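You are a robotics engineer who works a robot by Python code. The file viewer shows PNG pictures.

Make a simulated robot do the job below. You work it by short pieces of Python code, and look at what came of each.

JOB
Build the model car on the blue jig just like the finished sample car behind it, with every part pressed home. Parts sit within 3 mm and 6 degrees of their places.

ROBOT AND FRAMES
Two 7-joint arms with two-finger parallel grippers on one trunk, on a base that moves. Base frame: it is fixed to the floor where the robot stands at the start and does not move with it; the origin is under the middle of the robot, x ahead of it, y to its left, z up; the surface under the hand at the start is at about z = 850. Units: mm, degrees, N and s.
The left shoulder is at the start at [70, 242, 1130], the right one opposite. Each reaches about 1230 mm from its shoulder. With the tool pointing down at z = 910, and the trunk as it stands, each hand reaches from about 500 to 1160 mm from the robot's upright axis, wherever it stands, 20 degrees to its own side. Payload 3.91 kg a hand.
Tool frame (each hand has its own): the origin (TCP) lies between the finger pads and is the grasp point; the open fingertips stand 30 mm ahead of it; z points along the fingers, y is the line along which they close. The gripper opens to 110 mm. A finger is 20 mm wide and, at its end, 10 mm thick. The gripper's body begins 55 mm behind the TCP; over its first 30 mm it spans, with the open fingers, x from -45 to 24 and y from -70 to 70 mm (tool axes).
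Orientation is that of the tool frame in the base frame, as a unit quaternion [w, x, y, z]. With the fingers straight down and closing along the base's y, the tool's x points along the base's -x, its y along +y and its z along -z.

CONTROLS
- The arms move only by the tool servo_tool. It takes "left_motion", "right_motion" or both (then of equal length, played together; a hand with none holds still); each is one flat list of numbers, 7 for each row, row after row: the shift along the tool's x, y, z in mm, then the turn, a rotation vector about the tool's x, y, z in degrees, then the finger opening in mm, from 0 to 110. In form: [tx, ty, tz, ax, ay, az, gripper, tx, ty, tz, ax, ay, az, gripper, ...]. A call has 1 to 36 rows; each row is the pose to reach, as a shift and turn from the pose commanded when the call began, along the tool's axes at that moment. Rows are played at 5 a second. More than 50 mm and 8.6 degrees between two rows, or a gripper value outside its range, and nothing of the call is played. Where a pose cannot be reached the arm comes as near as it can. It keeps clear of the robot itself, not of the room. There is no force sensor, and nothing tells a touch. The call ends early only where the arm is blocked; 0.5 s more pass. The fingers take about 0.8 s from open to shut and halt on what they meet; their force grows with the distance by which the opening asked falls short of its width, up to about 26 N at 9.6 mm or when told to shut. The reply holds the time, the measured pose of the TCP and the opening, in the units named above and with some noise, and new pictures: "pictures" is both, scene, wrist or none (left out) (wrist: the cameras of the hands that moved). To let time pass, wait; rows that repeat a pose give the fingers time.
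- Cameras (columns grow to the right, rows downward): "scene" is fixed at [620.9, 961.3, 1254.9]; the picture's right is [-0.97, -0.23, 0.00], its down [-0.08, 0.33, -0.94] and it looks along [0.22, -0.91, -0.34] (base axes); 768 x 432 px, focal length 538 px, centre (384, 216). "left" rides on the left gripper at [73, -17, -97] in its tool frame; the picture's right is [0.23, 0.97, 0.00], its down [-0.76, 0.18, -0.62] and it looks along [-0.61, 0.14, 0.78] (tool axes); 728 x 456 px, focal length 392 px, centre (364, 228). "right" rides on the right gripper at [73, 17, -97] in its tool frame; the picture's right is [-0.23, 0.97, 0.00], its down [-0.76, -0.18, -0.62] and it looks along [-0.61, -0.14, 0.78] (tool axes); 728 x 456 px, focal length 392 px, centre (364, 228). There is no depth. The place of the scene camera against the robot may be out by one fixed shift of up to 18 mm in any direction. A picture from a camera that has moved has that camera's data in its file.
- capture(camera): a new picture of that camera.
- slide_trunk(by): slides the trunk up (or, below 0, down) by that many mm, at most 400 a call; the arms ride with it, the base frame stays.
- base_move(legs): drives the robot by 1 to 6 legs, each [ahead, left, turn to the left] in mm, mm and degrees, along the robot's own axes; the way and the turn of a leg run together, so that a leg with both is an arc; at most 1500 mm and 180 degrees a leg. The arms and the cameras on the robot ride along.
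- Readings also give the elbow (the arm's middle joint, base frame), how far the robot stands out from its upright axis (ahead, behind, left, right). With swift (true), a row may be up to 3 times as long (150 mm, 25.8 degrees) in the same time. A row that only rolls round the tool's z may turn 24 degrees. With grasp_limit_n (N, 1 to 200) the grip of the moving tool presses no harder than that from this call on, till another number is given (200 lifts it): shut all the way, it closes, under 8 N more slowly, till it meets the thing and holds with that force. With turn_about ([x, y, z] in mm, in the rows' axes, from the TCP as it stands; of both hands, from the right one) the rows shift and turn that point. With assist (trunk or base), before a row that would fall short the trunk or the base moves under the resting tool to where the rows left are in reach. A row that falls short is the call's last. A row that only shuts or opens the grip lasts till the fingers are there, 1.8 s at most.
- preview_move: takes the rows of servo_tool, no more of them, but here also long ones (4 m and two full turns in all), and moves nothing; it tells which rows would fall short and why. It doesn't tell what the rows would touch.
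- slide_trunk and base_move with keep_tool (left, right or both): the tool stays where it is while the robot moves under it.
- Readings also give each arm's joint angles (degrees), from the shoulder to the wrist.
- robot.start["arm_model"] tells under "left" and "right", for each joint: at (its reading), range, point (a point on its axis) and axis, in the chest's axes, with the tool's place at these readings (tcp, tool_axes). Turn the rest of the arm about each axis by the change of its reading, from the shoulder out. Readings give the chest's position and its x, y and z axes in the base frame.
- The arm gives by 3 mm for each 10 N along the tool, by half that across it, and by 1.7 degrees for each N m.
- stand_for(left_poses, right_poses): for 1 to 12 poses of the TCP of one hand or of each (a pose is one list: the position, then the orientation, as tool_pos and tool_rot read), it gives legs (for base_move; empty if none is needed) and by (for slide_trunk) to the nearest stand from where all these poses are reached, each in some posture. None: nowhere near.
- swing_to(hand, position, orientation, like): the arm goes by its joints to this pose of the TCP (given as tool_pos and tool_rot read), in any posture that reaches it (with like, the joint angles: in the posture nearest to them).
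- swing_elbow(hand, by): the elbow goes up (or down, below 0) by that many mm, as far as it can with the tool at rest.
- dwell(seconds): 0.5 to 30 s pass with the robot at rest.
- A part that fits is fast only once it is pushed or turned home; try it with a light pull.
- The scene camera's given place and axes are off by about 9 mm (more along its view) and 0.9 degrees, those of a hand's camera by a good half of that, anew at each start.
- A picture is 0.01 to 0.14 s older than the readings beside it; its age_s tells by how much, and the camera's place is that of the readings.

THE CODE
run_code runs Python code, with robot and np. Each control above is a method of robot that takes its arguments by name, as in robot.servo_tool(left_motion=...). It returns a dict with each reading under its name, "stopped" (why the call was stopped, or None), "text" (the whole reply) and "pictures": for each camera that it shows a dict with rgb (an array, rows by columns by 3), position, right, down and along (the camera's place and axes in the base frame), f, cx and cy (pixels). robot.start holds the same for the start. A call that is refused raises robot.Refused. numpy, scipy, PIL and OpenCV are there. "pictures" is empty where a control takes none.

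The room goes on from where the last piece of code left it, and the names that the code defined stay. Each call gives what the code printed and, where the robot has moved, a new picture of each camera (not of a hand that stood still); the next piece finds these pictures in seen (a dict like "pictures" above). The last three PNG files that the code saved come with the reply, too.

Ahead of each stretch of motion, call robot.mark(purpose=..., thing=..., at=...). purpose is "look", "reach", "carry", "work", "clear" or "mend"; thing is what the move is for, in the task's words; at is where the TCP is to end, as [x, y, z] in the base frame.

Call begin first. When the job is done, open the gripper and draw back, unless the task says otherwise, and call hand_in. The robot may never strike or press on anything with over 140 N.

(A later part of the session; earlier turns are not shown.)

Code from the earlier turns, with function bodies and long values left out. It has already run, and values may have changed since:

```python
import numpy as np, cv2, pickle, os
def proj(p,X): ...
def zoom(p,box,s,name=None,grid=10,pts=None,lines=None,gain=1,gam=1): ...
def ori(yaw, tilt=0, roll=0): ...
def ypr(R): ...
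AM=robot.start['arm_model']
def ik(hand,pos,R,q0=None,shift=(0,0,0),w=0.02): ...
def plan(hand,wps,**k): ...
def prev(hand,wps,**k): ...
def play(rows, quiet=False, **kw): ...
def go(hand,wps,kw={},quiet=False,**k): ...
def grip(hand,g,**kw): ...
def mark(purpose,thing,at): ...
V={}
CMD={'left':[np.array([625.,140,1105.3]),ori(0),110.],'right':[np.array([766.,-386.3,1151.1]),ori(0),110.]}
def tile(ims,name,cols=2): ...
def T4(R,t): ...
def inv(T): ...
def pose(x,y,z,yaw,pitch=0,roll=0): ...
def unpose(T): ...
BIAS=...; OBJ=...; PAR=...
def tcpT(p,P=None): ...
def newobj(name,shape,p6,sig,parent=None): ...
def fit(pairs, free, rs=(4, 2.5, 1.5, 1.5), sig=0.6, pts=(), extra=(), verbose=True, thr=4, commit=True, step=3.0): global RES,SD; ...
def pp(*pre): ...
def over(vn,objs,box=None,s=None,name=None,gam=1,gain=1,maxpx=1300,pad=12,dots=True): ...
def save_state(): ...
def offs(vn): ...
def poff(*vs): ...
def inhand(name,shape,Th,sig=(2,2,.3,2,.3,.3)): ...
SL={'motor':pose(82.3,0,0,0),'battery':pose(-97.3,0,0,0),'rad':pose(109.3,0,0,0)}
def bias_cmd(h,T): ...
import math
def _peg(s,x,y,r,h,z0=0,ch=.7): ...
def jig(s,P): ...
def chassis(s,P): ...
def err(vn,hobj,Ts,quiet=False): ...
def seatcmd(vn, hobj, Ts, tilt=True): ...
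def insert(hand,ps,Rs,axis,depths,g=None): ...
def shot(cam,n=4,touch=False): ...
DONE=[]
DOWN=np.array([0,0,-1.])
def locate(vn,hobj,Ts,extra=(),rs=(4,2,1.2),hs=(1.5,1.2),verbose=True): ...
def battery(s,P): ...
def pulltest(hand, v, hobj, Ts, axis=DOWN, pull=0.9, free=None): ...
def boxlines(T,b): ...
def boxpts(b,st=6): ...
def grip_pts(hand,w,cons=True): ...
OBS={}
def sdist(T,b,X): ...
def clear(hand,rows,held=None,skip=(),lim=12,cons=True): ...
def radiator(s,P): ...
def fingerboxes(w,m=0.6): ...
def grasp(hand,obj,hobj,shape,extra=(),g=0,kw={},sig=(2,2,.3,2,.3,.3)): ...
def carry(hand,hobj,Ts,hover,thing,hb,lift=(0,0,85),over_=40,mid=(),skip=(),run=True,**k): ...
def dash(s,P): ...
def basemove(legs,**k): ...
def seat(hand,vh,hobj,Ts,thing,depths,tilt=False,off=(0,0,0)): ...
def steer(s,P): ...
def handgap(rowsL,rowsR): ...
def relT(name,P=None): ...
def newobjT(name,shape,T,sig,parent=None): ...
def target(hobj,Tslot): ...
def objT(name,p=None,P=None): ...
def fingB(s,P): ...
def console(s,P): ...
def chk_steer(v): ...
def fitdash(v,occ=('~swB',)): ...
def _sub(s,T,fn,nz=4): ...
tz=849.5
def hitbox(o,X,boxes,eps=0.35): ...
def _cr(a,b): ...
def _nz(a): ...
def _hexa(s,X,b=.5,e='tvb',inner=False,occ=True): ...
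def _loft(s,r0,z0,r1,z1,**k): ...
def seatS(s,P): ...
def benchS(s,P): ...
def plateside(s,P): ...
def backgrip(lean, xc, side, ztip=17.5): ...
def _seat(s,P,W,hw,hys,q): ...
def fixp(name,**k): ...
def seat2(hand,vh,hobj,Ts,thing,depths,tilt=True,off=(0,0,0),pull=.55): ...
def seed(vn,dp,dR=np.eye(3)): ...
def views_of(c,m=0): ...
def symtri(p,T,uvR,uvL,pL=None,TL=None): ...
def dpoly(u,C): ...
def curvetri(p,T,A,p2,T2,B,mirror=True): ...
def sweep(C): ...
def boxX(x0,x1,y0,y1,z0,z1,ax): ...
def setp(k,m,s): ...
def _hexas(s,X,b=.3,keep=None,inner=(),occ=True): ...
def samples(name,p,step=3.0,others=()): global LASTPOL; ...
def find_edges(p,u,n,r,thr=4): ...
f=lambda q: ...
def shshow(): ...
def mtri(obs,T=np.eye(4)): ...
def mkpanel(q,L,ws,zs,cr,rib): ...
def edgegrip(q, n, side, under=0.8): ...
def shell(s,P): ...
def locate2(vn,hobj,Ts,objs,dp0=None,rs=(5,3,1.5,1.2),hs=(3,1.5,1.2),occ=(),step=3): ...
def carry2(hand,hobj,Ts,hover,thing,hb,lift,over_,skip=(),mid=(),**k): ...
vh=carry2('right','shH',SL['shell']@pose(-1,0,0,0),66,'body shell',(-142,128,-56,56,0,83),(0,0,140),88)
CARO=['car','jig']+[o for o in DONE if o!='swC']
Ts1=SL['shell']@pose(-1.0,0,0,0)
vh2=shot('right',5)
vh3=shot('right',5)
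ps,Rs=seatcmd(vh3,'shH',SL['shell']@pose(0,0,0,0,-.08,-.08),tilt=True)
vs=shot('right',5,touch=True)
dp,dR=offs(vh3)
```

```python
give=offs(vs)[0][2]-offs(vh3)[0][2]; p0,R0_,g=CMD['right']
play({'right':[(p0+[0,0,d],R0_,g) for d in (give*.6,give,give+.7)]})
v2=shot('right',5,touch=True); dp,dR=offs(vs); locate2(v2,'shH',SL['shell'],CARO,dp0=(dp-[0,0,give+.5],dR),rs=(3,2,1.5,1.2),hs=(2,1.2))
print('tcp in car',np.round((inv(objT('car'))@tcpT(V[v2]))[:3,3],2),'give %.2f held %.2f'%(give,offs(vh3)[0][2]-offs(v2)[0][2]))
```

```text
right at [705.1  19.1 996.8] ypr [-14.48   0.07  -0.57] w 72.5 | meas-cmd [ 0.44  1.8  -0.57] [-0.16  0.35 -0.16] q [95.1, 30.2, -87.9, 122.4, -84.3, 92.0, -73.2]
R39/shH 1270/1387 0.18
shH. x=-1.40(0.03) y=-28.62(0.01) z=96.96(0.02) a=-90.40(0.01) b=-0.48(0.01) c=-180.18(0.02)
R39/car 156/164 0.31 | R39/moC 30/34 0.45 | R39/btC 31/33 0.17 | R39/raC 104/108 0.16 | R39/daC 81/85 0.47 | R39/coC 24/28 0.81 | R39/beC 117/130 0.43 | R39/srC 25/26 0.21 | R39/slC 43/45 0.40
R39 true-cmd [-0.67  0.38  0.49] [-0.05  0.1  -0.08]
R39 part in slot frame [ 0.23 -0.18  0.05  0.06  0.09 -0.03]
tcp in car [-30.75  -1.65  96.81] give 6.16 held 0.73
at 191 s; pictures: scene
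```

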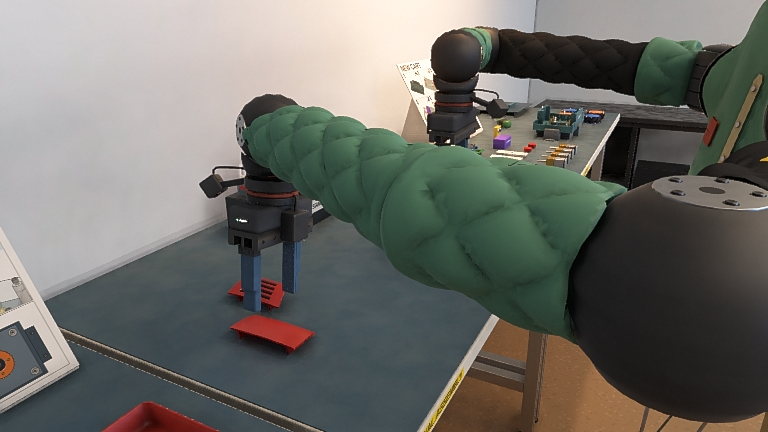

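```python
newobj('shC',shell,[-1.5,-.1,0,0,0,0],[.3,.3,.1,.1,.05,.05],'car'); OBJ['shC']['pol']=(1,1,1); OBJ['shC']['fat']=0; DONE.append('shC')
OBS['car'][1].extend([(-143,126,-56,56,0,48),(-112,57,-52,52,48,60),(-92,40,-47,47,60,72),(-76,20,-42,42,72,83.5)])
save_state()
def crop(n,c,r,s,**k):
    u=proj(V[n],np.array(c,float)); d=(np.array(c)-V[n]['position'])@V[n]['along']; h=r*V[n]['f']/d
    b=(int(max(0,u[0]-h)),int(max(0,u[1]-h)),int(min(V[n]['rgb'].shape[1],u[0]+h)),int(min(V[n]['rgb'].shape[0],u[1]+h))); return zoom(V[n],b,s/(2*h),grid=20 if h>50 else 10,**k)
cf=(980,-330,860); cr_=(810,-145,860)
tile([crop(n,cf,65,480,gam=.7) for n in('R0','R2','R3','R10','R16','R32')],'a.png',cols=3)
tile([crop(n,cr_,65,480,gam=.7) for n in('L0','R11','R16','R20','R27','L36','L49','R10','R29')],'b.png',cols=3)
```

```text
at 191 s; pictures: a.png, b.png
```

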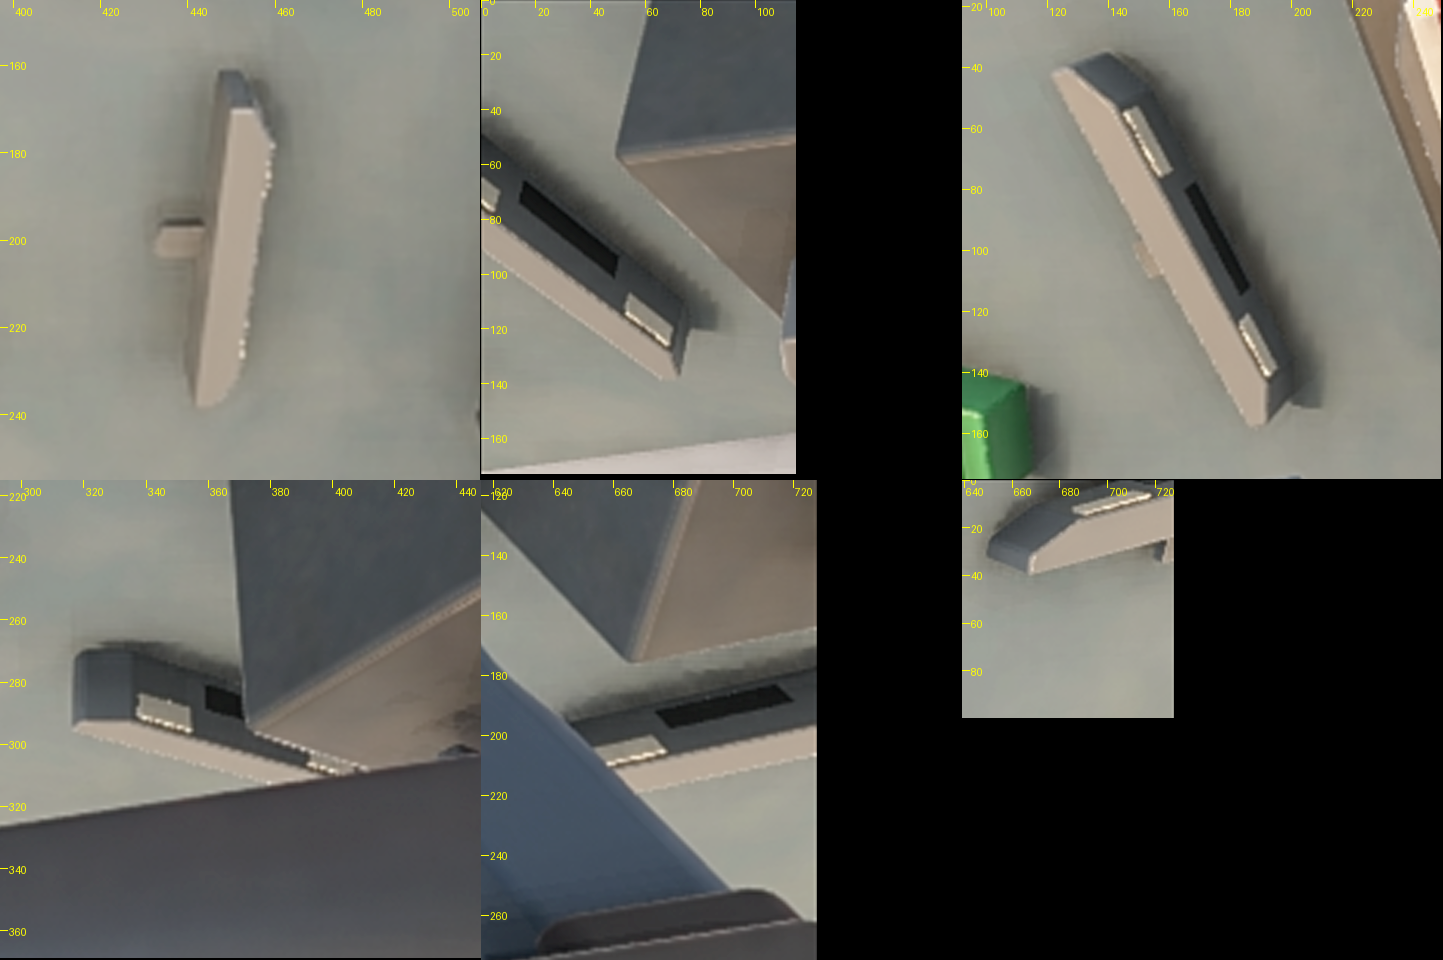

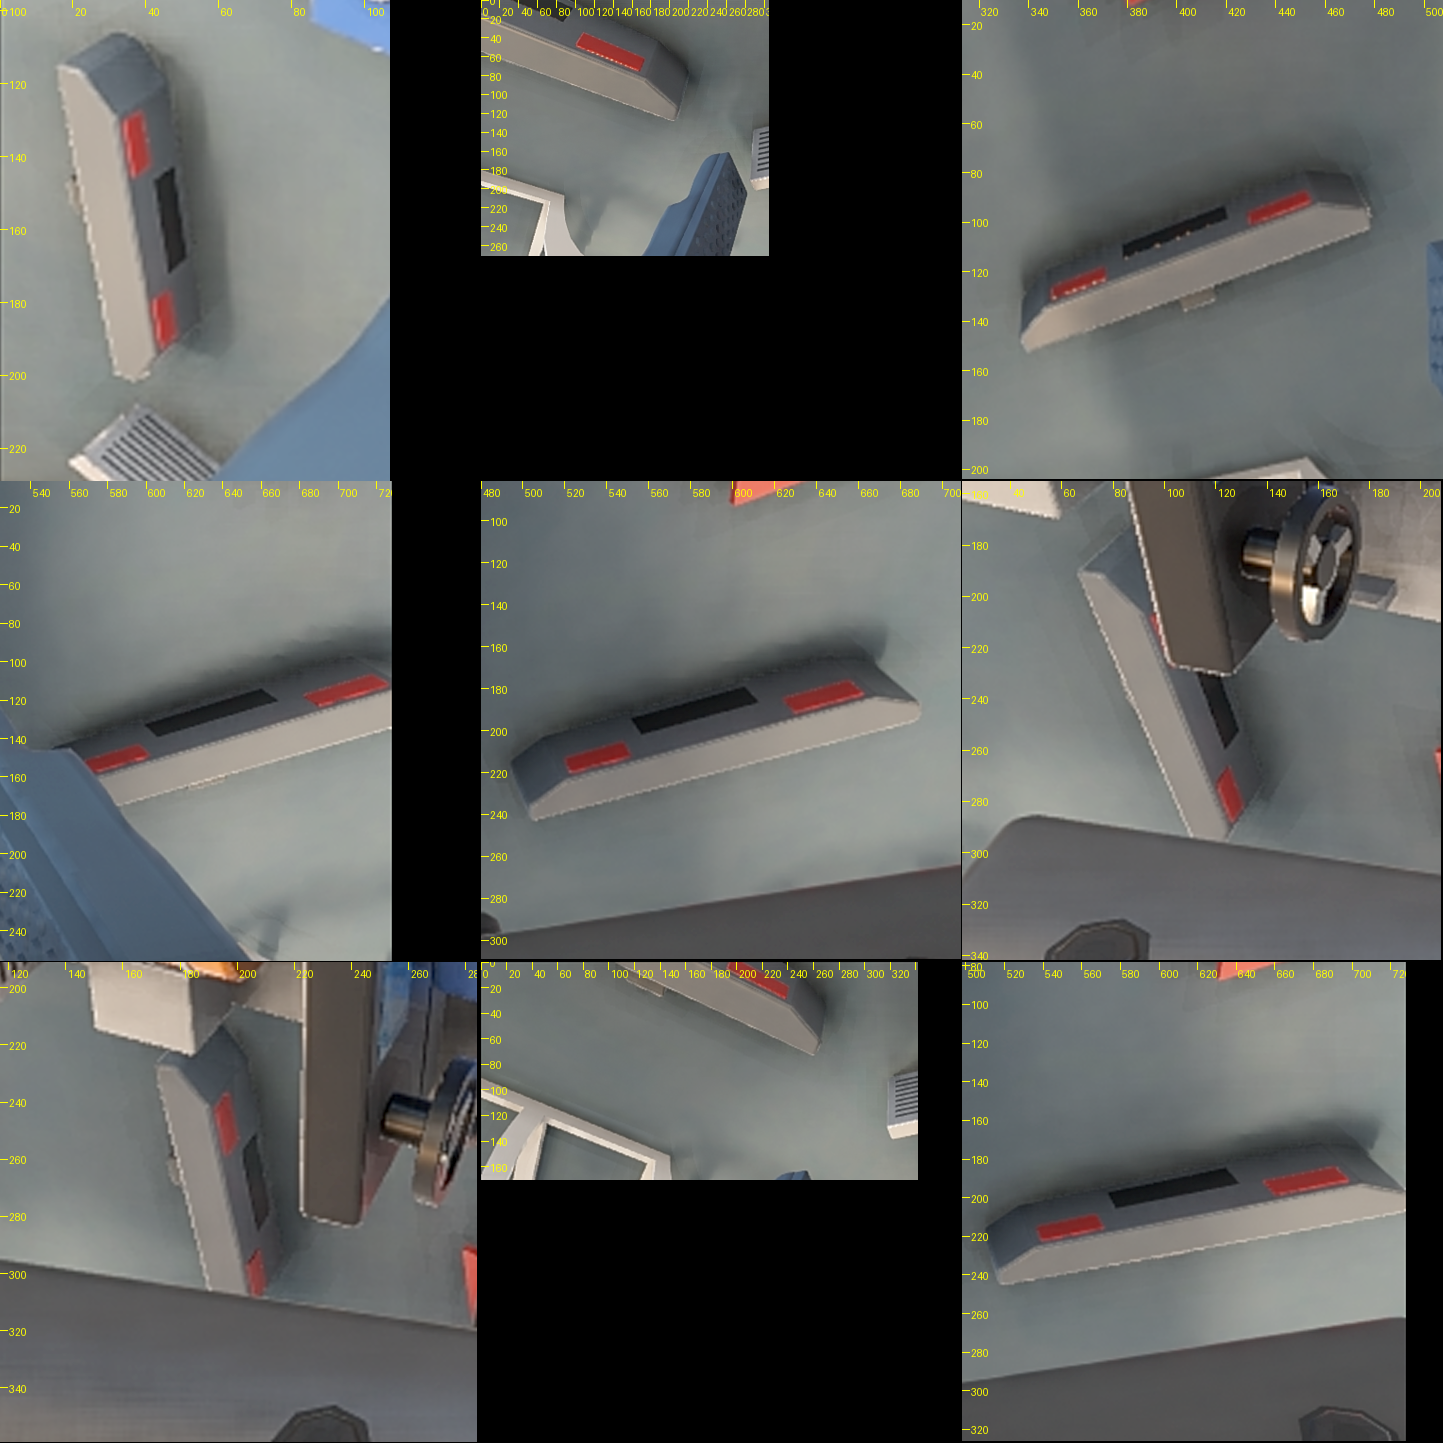

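```python
a,e=mtri([('R27',(506,242)),('R16',(340,152)),('L49',(172.5,226)),('L36',(66,190)),('L0',(16.5,115))]); print(np.round(a-[0,0,tz],1),e)
b,e=mtri([('R27',(689.5,192)),('R16',(478,102)),('R10',(261,72)),('R11',(206,127))]); print(np.round(b-[0,0,tz],1),e)
c_,e=mtri([('R3',(121,41)),('R32',(667,39)),('R10',(316.5,295)),('R0',(450,170))]); print(np.round(c_-[0,0,tz],1),e)
d_,e=mtri([('R3',(187,157)),('R2',(66,138)),('R0',(442,238))]); print(np.round(d_-[0,0,tz],1),e)
for u,w_ in((a,b),(c_,d_)): print(np.linalg.norm(u-w_),np.degrees(np.arctan2(*(w_-u)[[1,0]])),(u+w_)/2)
tile([zoom(V['R1'],(260,15,365,160),5,gam=.7),zoom(V['R2'],(100,70,150,170),7,gam=.7),zoom(V['R2'],(560,20,640,110),7,gam=.7),zoom(V['R25'],(585,20,670,145),5.8,gam=.8)],'a.png')
```

```text
[ 754.7 -145.7   20.4] [1.9 0.7 1.1 0.4 0.3]
[ 850.6 -156.    22.5] [2.  1.2 0.4 0.3]
[ 931.8 -328.6   21.1] [0.7 0.7 0.2 0.9]
[1025.9 -348.    21.4] [0.7 0.7 0.5]
96.39727172760927 -6.150737556055324 [ 802.64954801 -150.85106436  870.96003958]
96.12600570373446 -11.618659776511404 [ 978.84294048 -338.28248688  870.74206598]
at 191 s; pictures: a.png
```

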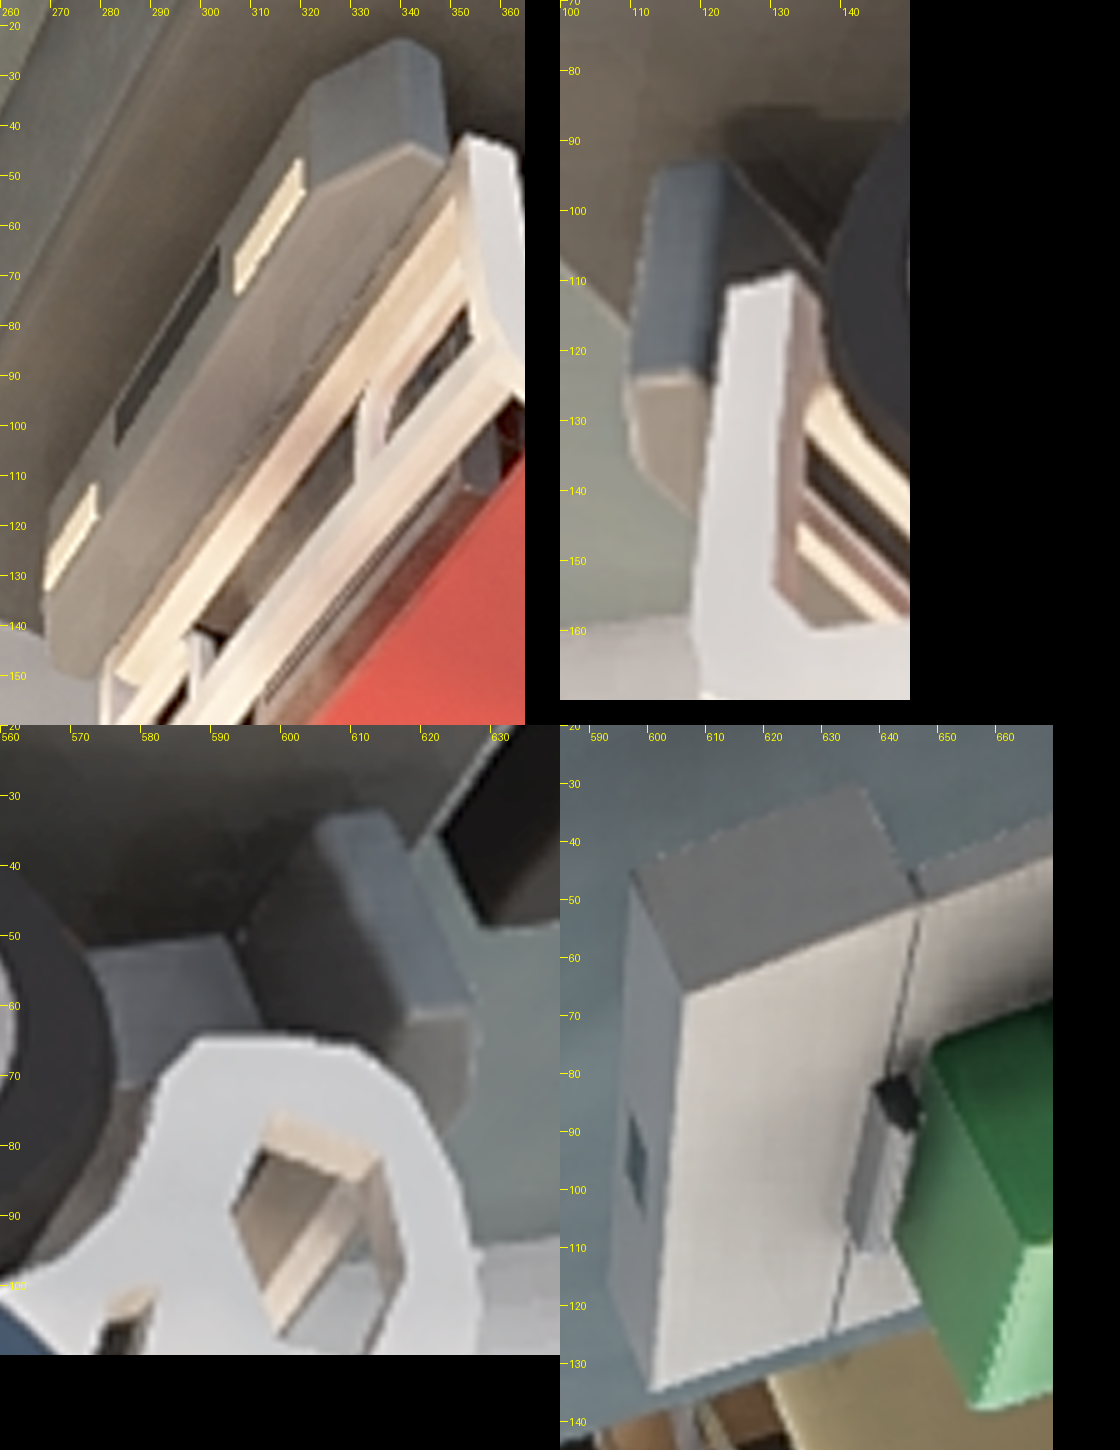

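```python
for k,m,s in [('W',48,1),('e',5,1),('D',12,1),('Wf',36,1.5),('H',21,1),('tw',6,1),('tl',12,1.5),('t0',4,2),('t1',9,2),('l0',19,1.5),('l1',35,1.5),('lz0',13,1.5),('lz1',19,1.5),('ld',.6,.4),('pw',14,1.5),('pz0',3.5,1.5),('pz1',11,1.5)]: setp('bu.'+k,m,s)
def bumper(s,P):
    q=lambda k:P['bu.'+k]; W,e,D,Wf,H=[q(k) for k in('W','e','D','Wf','H')]
    pl=[(0,-W),(e,-W),(D,-Wf),(D,Wf),(e,W),(0,W)]; n=len(pl); c=np.array(s.cam); b=.15
    A=np.array(pl); d=np.roll(A,-1,0)-A; N=np.stack([d[:,1],-d[:,0]],1); N/=np.linalg.norm(N,axis=1,keepdims=True); f=((c[:2]-A)*N).sum(1)>0
    for i in range(n):
        a0,a1=A[i]-b*N[i],A[(i+1)%n]-b*N[i]
        s.line((*a0,H-b),(*a1,H-b),''); s.line((*a0,b),(*a1,b),'' if f[i] else 'x')
        a=A[i]-b*(N[i]+N[i-1]); s.line((*a,1),(*a,H-1),'' if f[i]!=f[i-1] else 'x')
    s.occ.append(('H',np.r_[np.c_[N,np.zeros(n)],[[0,0,1],[0,0,-1]]],np.r_[(N*A).sum(1)-.1,H-.1,-.1]))
    vis='' if c[0]>D+8 else 'x'
    for sg in(1,-1): s.poly([(D+q('ld'),sg*q(a),q(z)) for a,z in(('l0','lz0'),('l1','lz0'),('l1','lz1'),('l0','lz1'))],lab=vis)
    s.poly([(D+.1,y*q('pw'),q(z)) for y,z in((-1,'pz0'),(1,'pz0'),(1,'pz1'),(-1,'pz1'))],lab=vis)
    s.rbox(-q('tl'),0.5,-q('tw'),q('tw'),q('t0'),q('t1'),b=.4,skip=('x+',))
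newobj('rbT',bumper,[802.6,-150.9,tz,83.85,0,0],[2,2,.15,2,.05,.05]); newobj('fbT',bumper,[978.8,-338.3,tz,78.4,0,0],[2,2,.15,2,.05,.05])
newobj('fbS',bumper,[127.5,0,-14,0,0,0],[1,.1,2,.05,.05,.05],'sam'); newobj('rbS',bumper,[-144.6,0,-14,180,0,0],[1,.1,2,.05,.05,.05],'sam')
BV={'R27':['rbT'],'R16':['rbT','fbT','~ped'],'R10':['rbT','fbT','~ped'],'R11':['rbT'],'R20':['rbT'],'R29':['rbT'],'L0':['rbT'],'L49':['rbT','~car','~daC'],'R0':['fbT','rbT'],'R3':['fbT'],'R2':['fbT','fbS','rbS','~shS'],'R32':['fbT'],'R1':['fbS','~shS']}
POL=True
fit(BV,['rbT.','fbT.','fbS.','rbS.'],rs=(4,3),thr=3)
fit(BV,['rbT.','fbT.','fbS.','rbS.','bu.','v_R11.','v_R20.','v_R27.','v_R29.'],rs=(4,3,2,1.5,1.2),thr=3); pp('rbT.','fbT.','fbS.','rbS.','bu.')
tile([over(n,[o],maxpx=480) for n,o in(('R27','rbT'),('R16','rbT'),('R11','rbT'),('R10','rbT'),('R0','fbT'),('R3','fbT'),('R32','fbT'),('R1','fbS'),('L49','rbT'))],'a.png',cols=3)
```

```text
R27/rbT 245/245 0.63 | R16/rbT 198/201 0.36 | R16/fbT 77/77 0.33 | R10/rbT 102/105 0.83 | R10/fbT 72/72 0.33 | R11/rbT 152/182 0.98 | R20/rbT 195/197 0.43 | R29/rbT 254/257 0.65 | L0/rbT 128/128 1.04 | L49/rbT 108/109 0.44 | R0/fbT 71/73 0.44 | R0/rbT 55/55 0.27 | R3/fbT 181/183 0.60 | R2/fbT 132/133 0.80 | R2/fbS 48/58 0.91 | R2/rbS 24/27 1.00 | R32/fbT 75/75 0.53 | R1/fbS 184/184 0.35
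R27/rbT 226/240 0.17 | R16/rbT 180/204 0.19 | R16/fbT 76/76 0.24 | R10/rbT 100/104 0.18 | R10/fbT 71/71 0.23 | R11/rbT 166/178 0.19 | R20/rbT 175/189 0.08 | R29/rbT 247/255 0.16 | L0/rbT 120/127 0.71 | L49/rbT 103/111 0.19 | R0/fbT 71/73 0.20 | R0/rbT 54/54 0.19 | R3/fbT 175/187 0.57 | R2/fbT 131/135 0.61 | R2/fbS 39/58 0.31 | R2/rbS 33/38 0.30 | R32/fbT 70/74 0.39 | R1/fbS 183/187 0.23
rbT. x=802.30(0.07) y=-151.97(0.05) z=849.96(0.09) a=82.83(0.06) b=0.04(0.05) c=-0.01(0.05)
fbT. x=979.14(0.09) y=-339.57(0.07) z=849.96(0.09) a=78.15(0.09) b=-0.00(0.05) c=-0.01(0.05)
fbS. x=127.42(0.05) y=-0.01(0.08) z=-13.88(0.12) a=-0.02(0.04) b=0.01(0.05) c=-0.00(0.05)
rbS. x=-144.43(0.23) y=0.00(0.10) z=-14.16(0.25) a=180.00(0.05) b=0.00(0.05) c=0.00(0.05)
bu. W=48.68(0.07) e=6.21(0.09) D=12.17(0.03) Wf=37.86(0.15) H=20.94(0.07) tw=4.92(0.17) tl=11.49(0.20) t0=2.01(0.32) t1=8.46(0.24) l0=19.77(0.08) l1=35.78(0.08) lz0=12.67(0.15) lz1=18.64(0.14) ld=0.12(0.09) pw=14.85(0.07) pz0=3.70(0.09) pz1=11.55(0.09)
at 191 s; pictures: a.png
```

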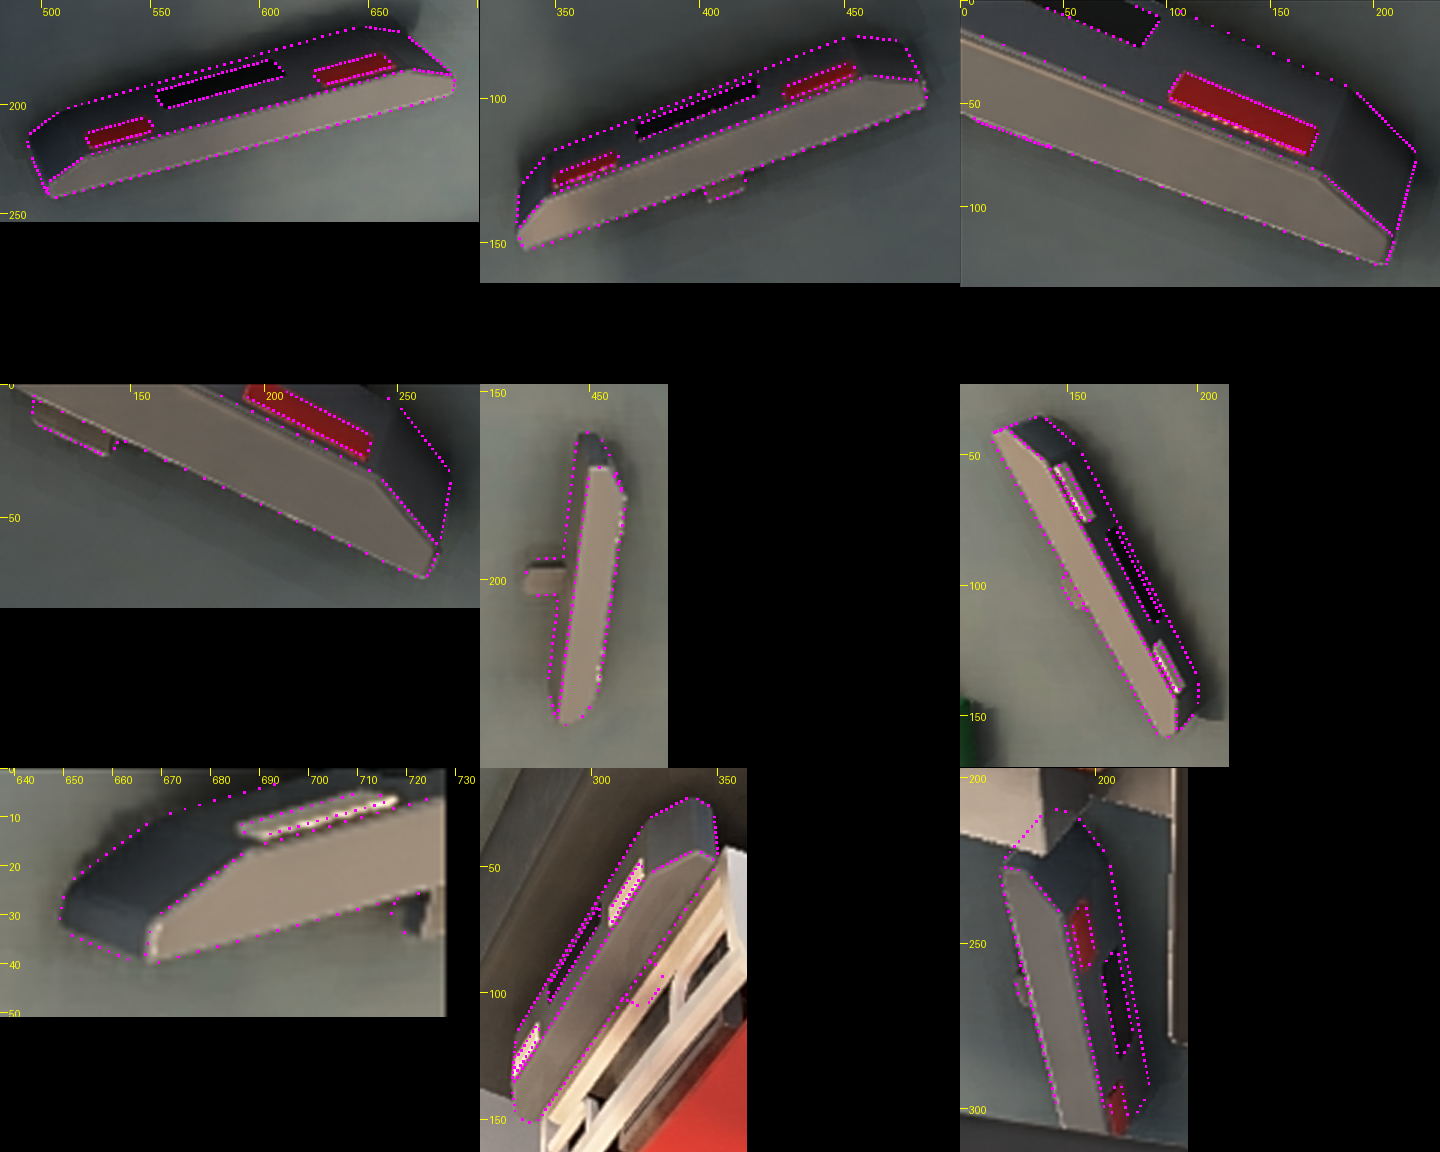

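```python
setp('bu.t0',4,.5)
OBS['sample']=(objT('sam'),[(-157,140,-49,49,-15,8),(-144,126,-56,56,-24,40),(-140,118,-56,56,0,53),(-122,60,-52,52,50,80),(-90,25,-46,46,80,88)])
OBS['rbT']=(objT('rbT'),[(0,12,-49,49,0,22),(-12,0,-5,5,4,9)])
GBu=T4(ori(180),np.array([11,0,33.]))
p0,R0,g0=CMD['right']
pg,Rg=bias_cmd('right',objT('fbT')@GBu); print(np.round(pg,1),ypr(Rg))
away=-objT('fbT')[:3,0]
w=[(p0+[0,0,45],R0,90,35),(pg+away*35+[-30,0,130],Rg,110),(pg+away*12+[0,0,45],Rg,110,30)]
print(prev('right',w,blend=30)); clear('right',plan('right',w+[(pg,Rg,110)],blend=30)[2:],lim=25,cons=False)
Tt=objT('car')@pose(127.45,0,-14,0)@GBu
q,e,_=ik('right',pg,Rg); print(np.round(q),e)
for yaw in(-150,-200,-250,-284):
    q,e,_=ik('right',Tt[:3,3],ori(yaw),q); print(yaw,np.round(q),round(e,2))
print(AM['right']['range'])
```

```text
[ 982.4 -329.6  882.5] [-1.01847575e+02 -2.46471584e-03  1.20119231e-02]
(18, 'every row is in reach')
clearance (17 rows): {('fingers', 'car'): (24.8, 1), ('camera', 'sample'): (9.0, 16), ('fingers', 'table'): (3.5, 16)}
[ 88.  49. -93.  90. -91.  86. -37.] 0.0029713475020389556
-150 [ 90.  51. -92. 134. -92.  89.  53.] 0.01
-200 [ 89.  51. -91. 134. -92.  89. 103.] 0.01
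-250 [ 89.  51. -91. 134. -92.  89. 153.] 0.01
-284 [  47.   43.  -45.  134. -106.  115.  172.] 45.62
[[-66.0, 170.0], [-23.0, 147.0], [-147.0, 147.0], [2.0, 144.0], [-164.0, 164.0], [-115.0, 115.0], [-172.0, 172.0]]
at 191 s; pictures: scene
```

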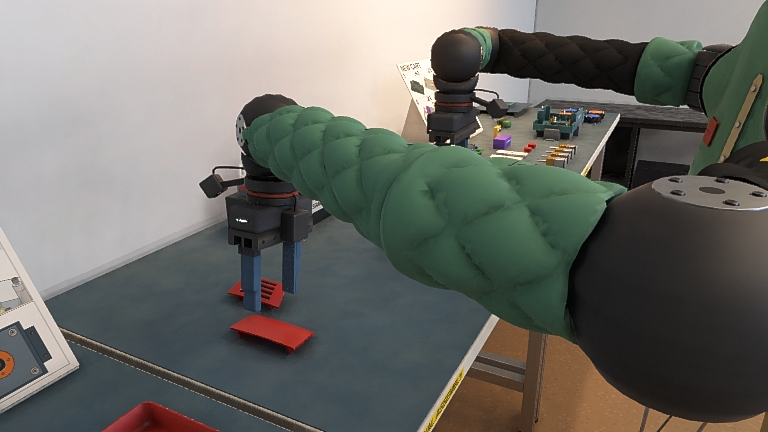

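```python
BIAS['right']=np.array([-.7,.6,.8])
pg,Rg=bias_cmd('right',objT('rbT')@GBu); print(np.round(pg,1),ypr(Rg)); Yc_=objT('car')[:3,1]
w=[(p0+[0,0,45],R0,92,35),(pg+Yc_*25+[0,0,150],Rg,110),(pg+Yc_*6+[0,0,45],Rg,110,35),(pg,Rg,108,20)]
pv=prev('right',w,blend=30); print(pv); c=clear('right',plan('right',w,blend=30)[2:],lim=25,cons=False)
assert 'every' in pv[1] and all(x[0]>2.5 for x in c.values())
mark('clear','body shell',p0+[0,0,45])
play({'right':[(p0-[0,0,.7],R0,86),(p0-[0,0,.7],R0,86)]},quiet=True)
mark('reach','rear bumper',pg); go('right',w,blend=30)
v0=shot('right',5); fit({v0:['rbT']},['v_'+v0+'.'],rs=(5,3,2,1.2),thr=3); poff(v0); print(np.round(unpose(inv(objT('rbT'))@tcpT(V[v0])),2))
over(v0,['rbT'],name='a.png')
```

```text
[ 804.4 -141.6  882.2] [-9.71715573e+01  3.60339576e-02  7.01986001e-03]
(19, 'every row is in reach')
clearance (17 rows): {('fingers', 'car'): (7.6, 16), ('fingers', 'rbT'): (3.9, 15), ('housing', 'car'): (19.0, 16), ('fingers', 'table'): (3.4, 16)}
right at [ 801.4 -140.7  883.7] ypr [-9.738e+01 -4.000e-02 -5.700e-01] w 109.5 | meas-cmd [-2.98  0.93  1.55] [ 0.15  0.56 -0.21] q [89.1, 45.4, -95.5, 116.4, -93.2, 84.6, -11.3]
R40/rbT 305/319 0.18
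R40 true-cmd [-1.93  0.37  1.65] [ 0.15  0.34 -0.11]
[ 1.0620e+01  1.1900e+00  3.3850e+01 -1.1000e-01 -1.1000e-01 -1.7964e+02]
at 196 s; pictures: scene, right, a.png
```

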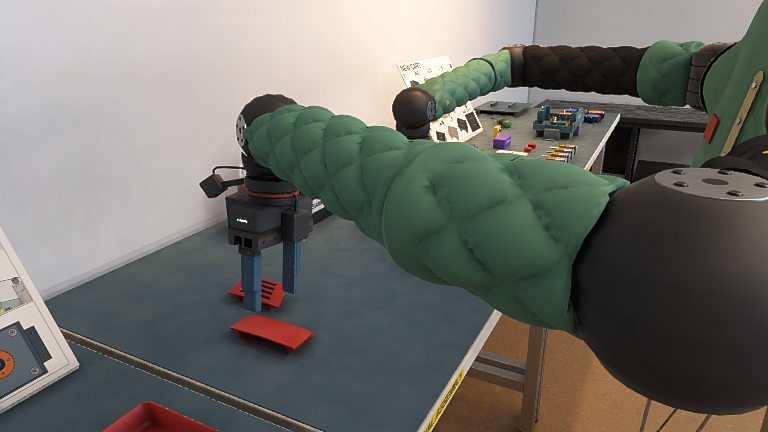

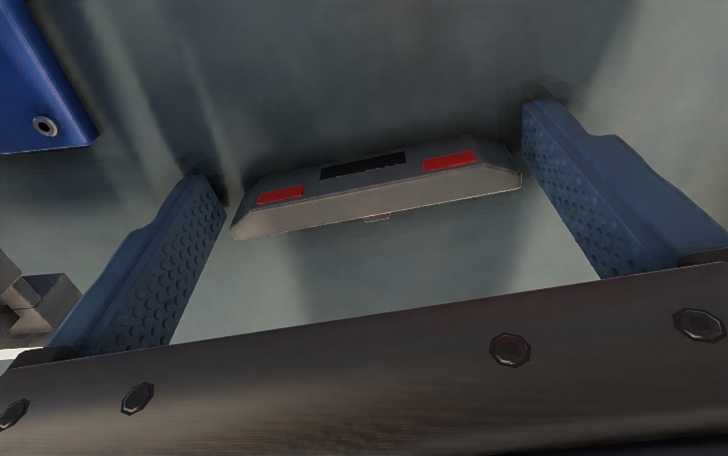

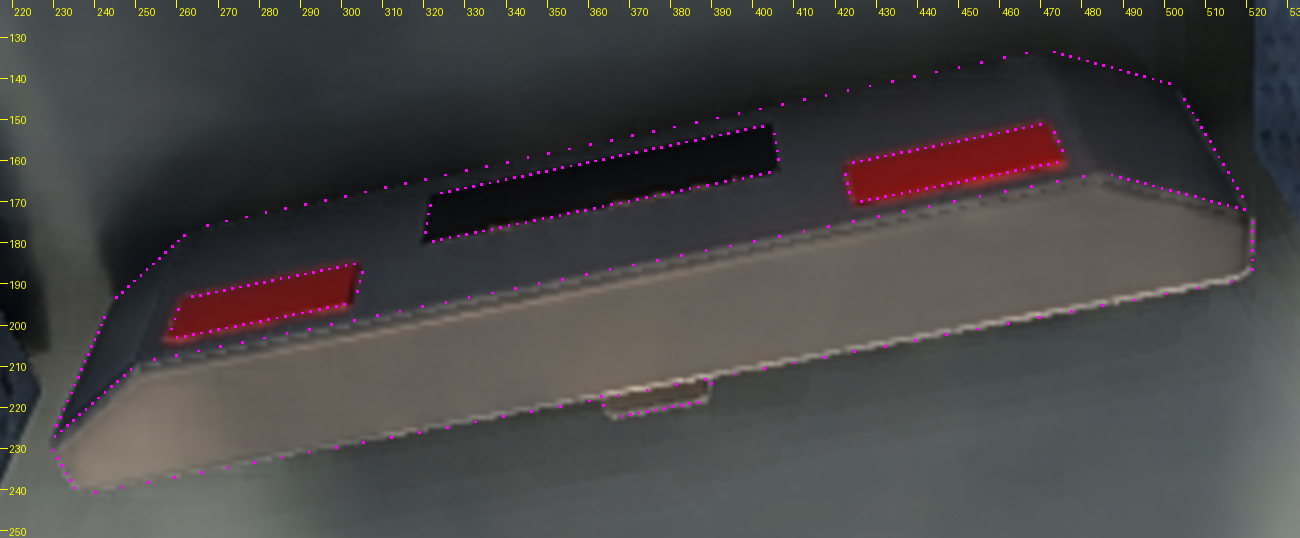

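```python
setp('bu.b',1,.3); setp('bu.H',21.8,.6)
def bumper(s,P):
    q=lambda k:P['bu.'+k]; W,e,D,Wf,H,b=[q(k) for k in('W','e','D','Wf','H','b')]
    A=np.array([(0,-W),(e,-W),(D,-Wf),(D,Wf),(e,W),(0,W)]); n=len(A); c=np.array(s.cam)
    d=np.roll(A,-1,0)-A; t=d/np.linalg.norm(d,axis=1,keepdims=True); N=np.stack([t[:,1],-t[:,0]],1); dist=((c[:2]-A)*N).sum(1); f=dist>0
    for i in range(n):
        a0,a1=A[i]+b*t[i],A[(i+1)%n]-b*t[i]
        if f[i]: r=math.hypot(dist[i],c[2]); o=b*(c[2]/r-1); z=b*(1-dist[i]/r)
        else: r=math.hypot(dist[i],c[2]-H); o=b*((c[2]-H)/r-1); z=H-b*(1+dist[i]/r)
        s.line((*(a0+o*N[i]),z),(*(a1+o*N[i]),z),'')
        bis=(N[i]+N[i-1])/(1+N[i]@N[i-1]); w=c[:2]-A[i]; m=np.array([w[1],-w[0]])/np.linalg.norm(w); m=m*np.sign(m@bis); a=A[i]+b*(m-bis)
        s.line((*a,1.5),(*a,H-1.5),'' if f[i]!=f[i-1] else 'x')
    s.occ.append(('H',np.r_[np.c_[N,np.zeros(n)],[[0,0,1],[0,0,-1]]],np.r_[(N*A).sum(1)-.3,H-.3,-.3]))
    vis='' if c[0]>D+8 else 'x'
    for sg in(1,-1): s.poly([(D+q('ld'),sg*q(a),q(z)) for a,z in(('l0','lz0'),('l1','lz0'),('l1','lz1'),('l0','lz1'))],lab=vis)
    s.poly([(D+.2,y*q('pw'),q(z)) for y,z in((-1,'pz0'),(1,'pz0'),(1,'pz1'),(-1,'pz1'))],lab=vis)
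    s.rbox(-q('tl'),0.5,-q('tw'),q('tw'),q('t0'),q('t1'),b=.6,skip=('x+',))
for o in('rbT','fbT','fbS','rbS'): OBJ[o]['shape']=bumper
fixp('rbT',z=(tz,.1)); fixp('fbT',z=(tz,.1))
BV['R40']=['rbT']
fit(BV,['rbT.','fbT.','fbS.','rbS.','bu.','v_R11.','v_R20.','v_R27.','v_R29.','v_R40.'],rs=(2,1.5,1.2),thr=3); pp('rbT.','fbT.','fbS.','rbS.','bu.'); poff('R40')
grip('right',0); v1=shot('right',5)
Th=inv(tcpT(V['R40']))@objT('rbT'); print(np.round(unpose(Th),2))
inhand('rbH',bumper,Th,(1,2,.3,1,.5,.3)); fit({v1:['rbH']},['rbH.'],rs=(5,3,1.5,1.2),thr=3); pp('rbH.')
tile([over('R40',['rbT']),over(v1,['rbH'])],'a.png',cols=1)
```

```text
R27/rbT 175/185 0.15 | R16/rbT 133/152 0.17 | R16/fbT 59/59 0.10 | R10/rbT 75/77 0.16 | R10/fbT 48/48 0.21 | R11/rbT 133/139 0.22 | R20/rbT 144/153 0.13 | R29/rbT 193/198 0.15 | L0/rbT 91/94 0.65 | L49/rbT 81/85 0.18 | R0/fbT 41/43 0.39 | R0/rbT 34/34 0.09 | R3/fbT 131/136 0.67 | R2/fbT 99/102 0.45 | R2/fbS 26/48 0.36 | R2/rbS 29/32 0.51 | R32/fbT 51/52 0.13 | R1/fbS 140/142 0.23 | R40/rbT 238/249 0.16
rbT. x=802.19(0.08) y=-151.77(0.09) z=849.53(0.08) a=82.81(0.06) b=0.00(0.05) c=-0.01(0.05)
fbT. x=979.27(0.11) y=-339.39(0.11) z=849.59(0.08) a=78.12(0.11) b=0.00(0.05) c=-0.01(0.05)
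fbS. x=127.52(0.10) y=-0.04(0.08) z=-14.75(0.18) a=-0.01(0.04) b=-0.00(0.05) c=-0.00(0.05)
rbS. x=-144.31(0.30) y=-0.00(0.10) z=-14.73(0.38) a=180.00(0.05) b=0.00(0.05) c=0.00(0.05)
bu. W=48.78(0.08) e=5.71(0.16) D=11.80(0.12) Wf=37.88(0.28) H=22.18(0.15) tw=4.86(0.14) tl=10.78(0.21) t0=4.17(0.40) t1=9.78(0.26) l0=19.82(0.07) l1=35.84(0.08) lz0=12.81(0.15) lz1=18.82(0.15) ld=0.17(0.09) pw=14.87(0.06) pz0=4.02(0.12) pz1=11.83(0.12) b=1.36(0.17)
R40 true-cmd [-2.03  0.38  1.64] [ 0.05  0.37 -0.08]
right at [ 801.7 -140.6  883.7] ypr [-97.46  -0.15  -0.17] w 96.9 | meas-cmd [-2.68  1.03  1.55] [ 0.21  0.15 -0.28] q [89.1, 45.4, -95.5, 116.5, -93.5, 84.6, -11.3]
[-1.0430e+01  1.3900e+00  3.4260e+01 -6.0000e-02  3.0000e-02  1.7962e+02]
R41/rbH 214/228 0.12
rbH. x=-10.31(0.10) y=-0.09(0.08) z=34.19(0.17) a=0.02(0.14) b=0.30(0.18) c=179.62(0.21)
at 197 s; pictures: scene, right, a.png
```

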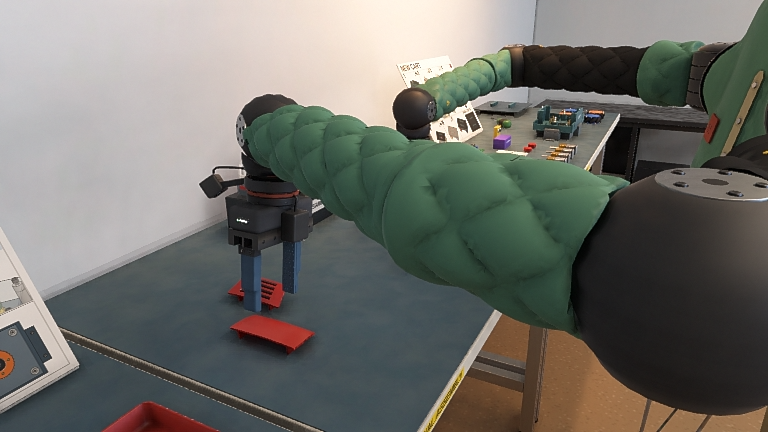

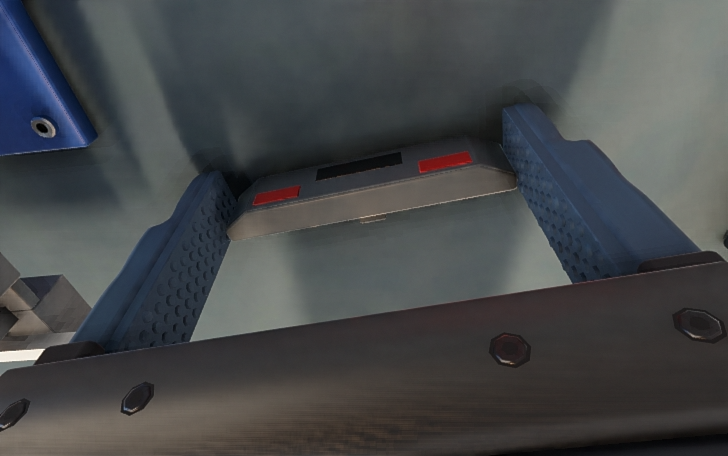

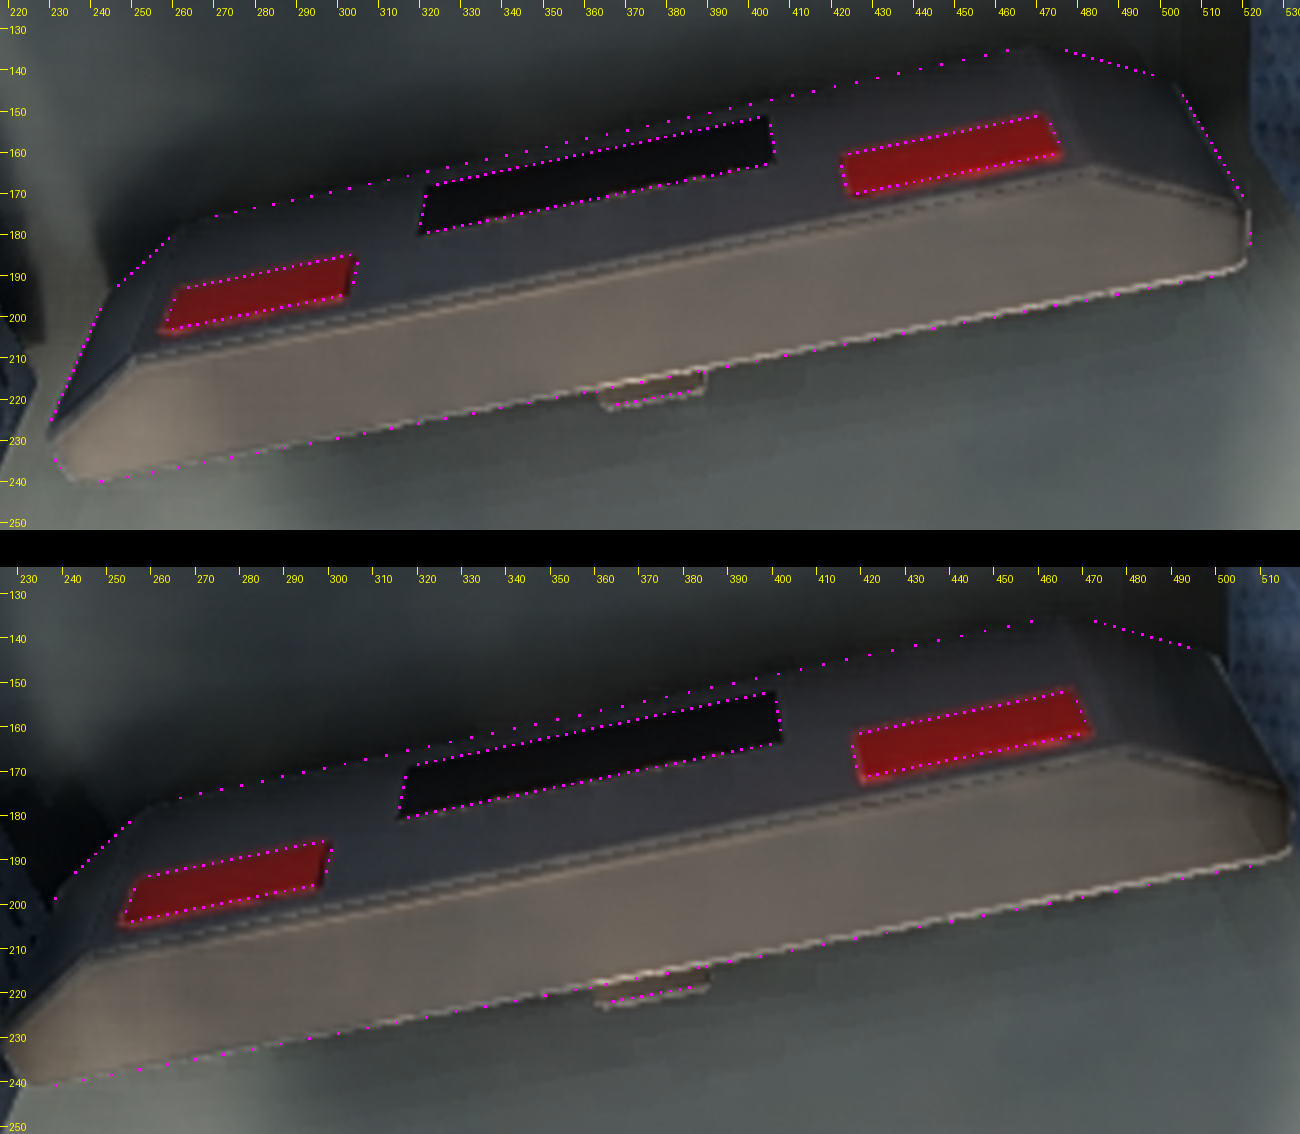

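```python
del OBS['rbT']
SL['rb']=pose(-144.55,0,-14.85,180); SL['fb']=pose(127.45,0,-14.85,0)
Tc=objT('car'); Xc_,Yc_,Zc_=Tc[:3,0],Tc[:3,1],Tc[:3,2]
OBS['roof']=(pose(860,-55,tz,0),[(-50,50,-50,50,0,18)])
BIAS['right']=np.array([-1,.6,1.2])
pt,Rt=bias_cmd('right',target('rbH',SL['rb'])); p0,R0,g=CMD['right']
w=[(p0+Yc_*8+[0,0,50],R0,g,30),(pt-Xc_*35+Yc_*135+[0,0,15],Rt,g),(pt-Xc_*45+Yc_*10,Rt,g),(pt-Xc_*17,Rt,g,20)]
pv=prev('right',w,blend=35); print(pv); rows=plan('right',w,blend=35)
c=clear('right',rows[1:],('rbH',(-11,12,-49,49,0,22),97),lim=25,cons=False); print(min(handgap([tuple(CMD['left'])]*40,rows)))
assert 'every' in pv[1] and all(x[0]>3 for x in c.values())
mark('carry','rear bumper',pt); play({'right':rows})
vh=shot('right',5)
for k,m,s in [('w',5.3,1),('z0',-10.3,1),('z1',-4.8,1)]: setp('so.'+k,m,s)
def slots(s,P):
    for x,sg in((P['ch.xr'],-1),(P['ch.xf'],1)):
        s.poly([(x+.05*sg,y*P['so.w'],P['so.'+z]) for y,z in((-1,'z0'),(1,'z0'),(1,'z1'),(-1,'z1'))],lab='' if (s.cam[0]-x)*sg>10 else 'x')
newobj('slots',slots,[0]*6,[1e-3]*6,'car')
POL=False; locate2(vh,'rbH',SL['rb'],['car','shC','btC'],rs=(5,3,2,1.2),hs=(2,1.2))
over(vh,['rbH','car','shC','btC','slots'],(180,100,580,330),name='a.png',gam=.8)
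```

```text
(14, 'every row is in reach')
clearance (13 rows): {('fingers', 'car'): (16.8, 6), ('held', 'car'): (5.6, 12), ('back', 'car'): (21.0, 12)}
57.9
right at [741.1 154.7 919.3] ypr [-104.22    0.33   -0.69] w 96.9 | meas-cmd [-0.29  1.1   0.2 ] [ 0.1   0.45 -0.18] q [91.7, 15.1, -93.5, 108.4, -89.2, 86.5, 17.5]
R42/rbH 219/228 0.12
rbH. x=-10.36(0.09) y=-0.09(0.07) z=34.26(0.18) a=-0.12(0.12) b=0.47(0.19) c=179.59(0.20)
R42/car 64/95 0.26 | R42/btC 4/10 0.26
R42 true-cmd [0.33 1.46 0.88] [ 0.07  0.21 -0.08]
R42 part in slot frame [18.12 -0.92 -0.4   0.06 -0.18  0.19]
at 201 s; pictures: scene, right, a.png
```

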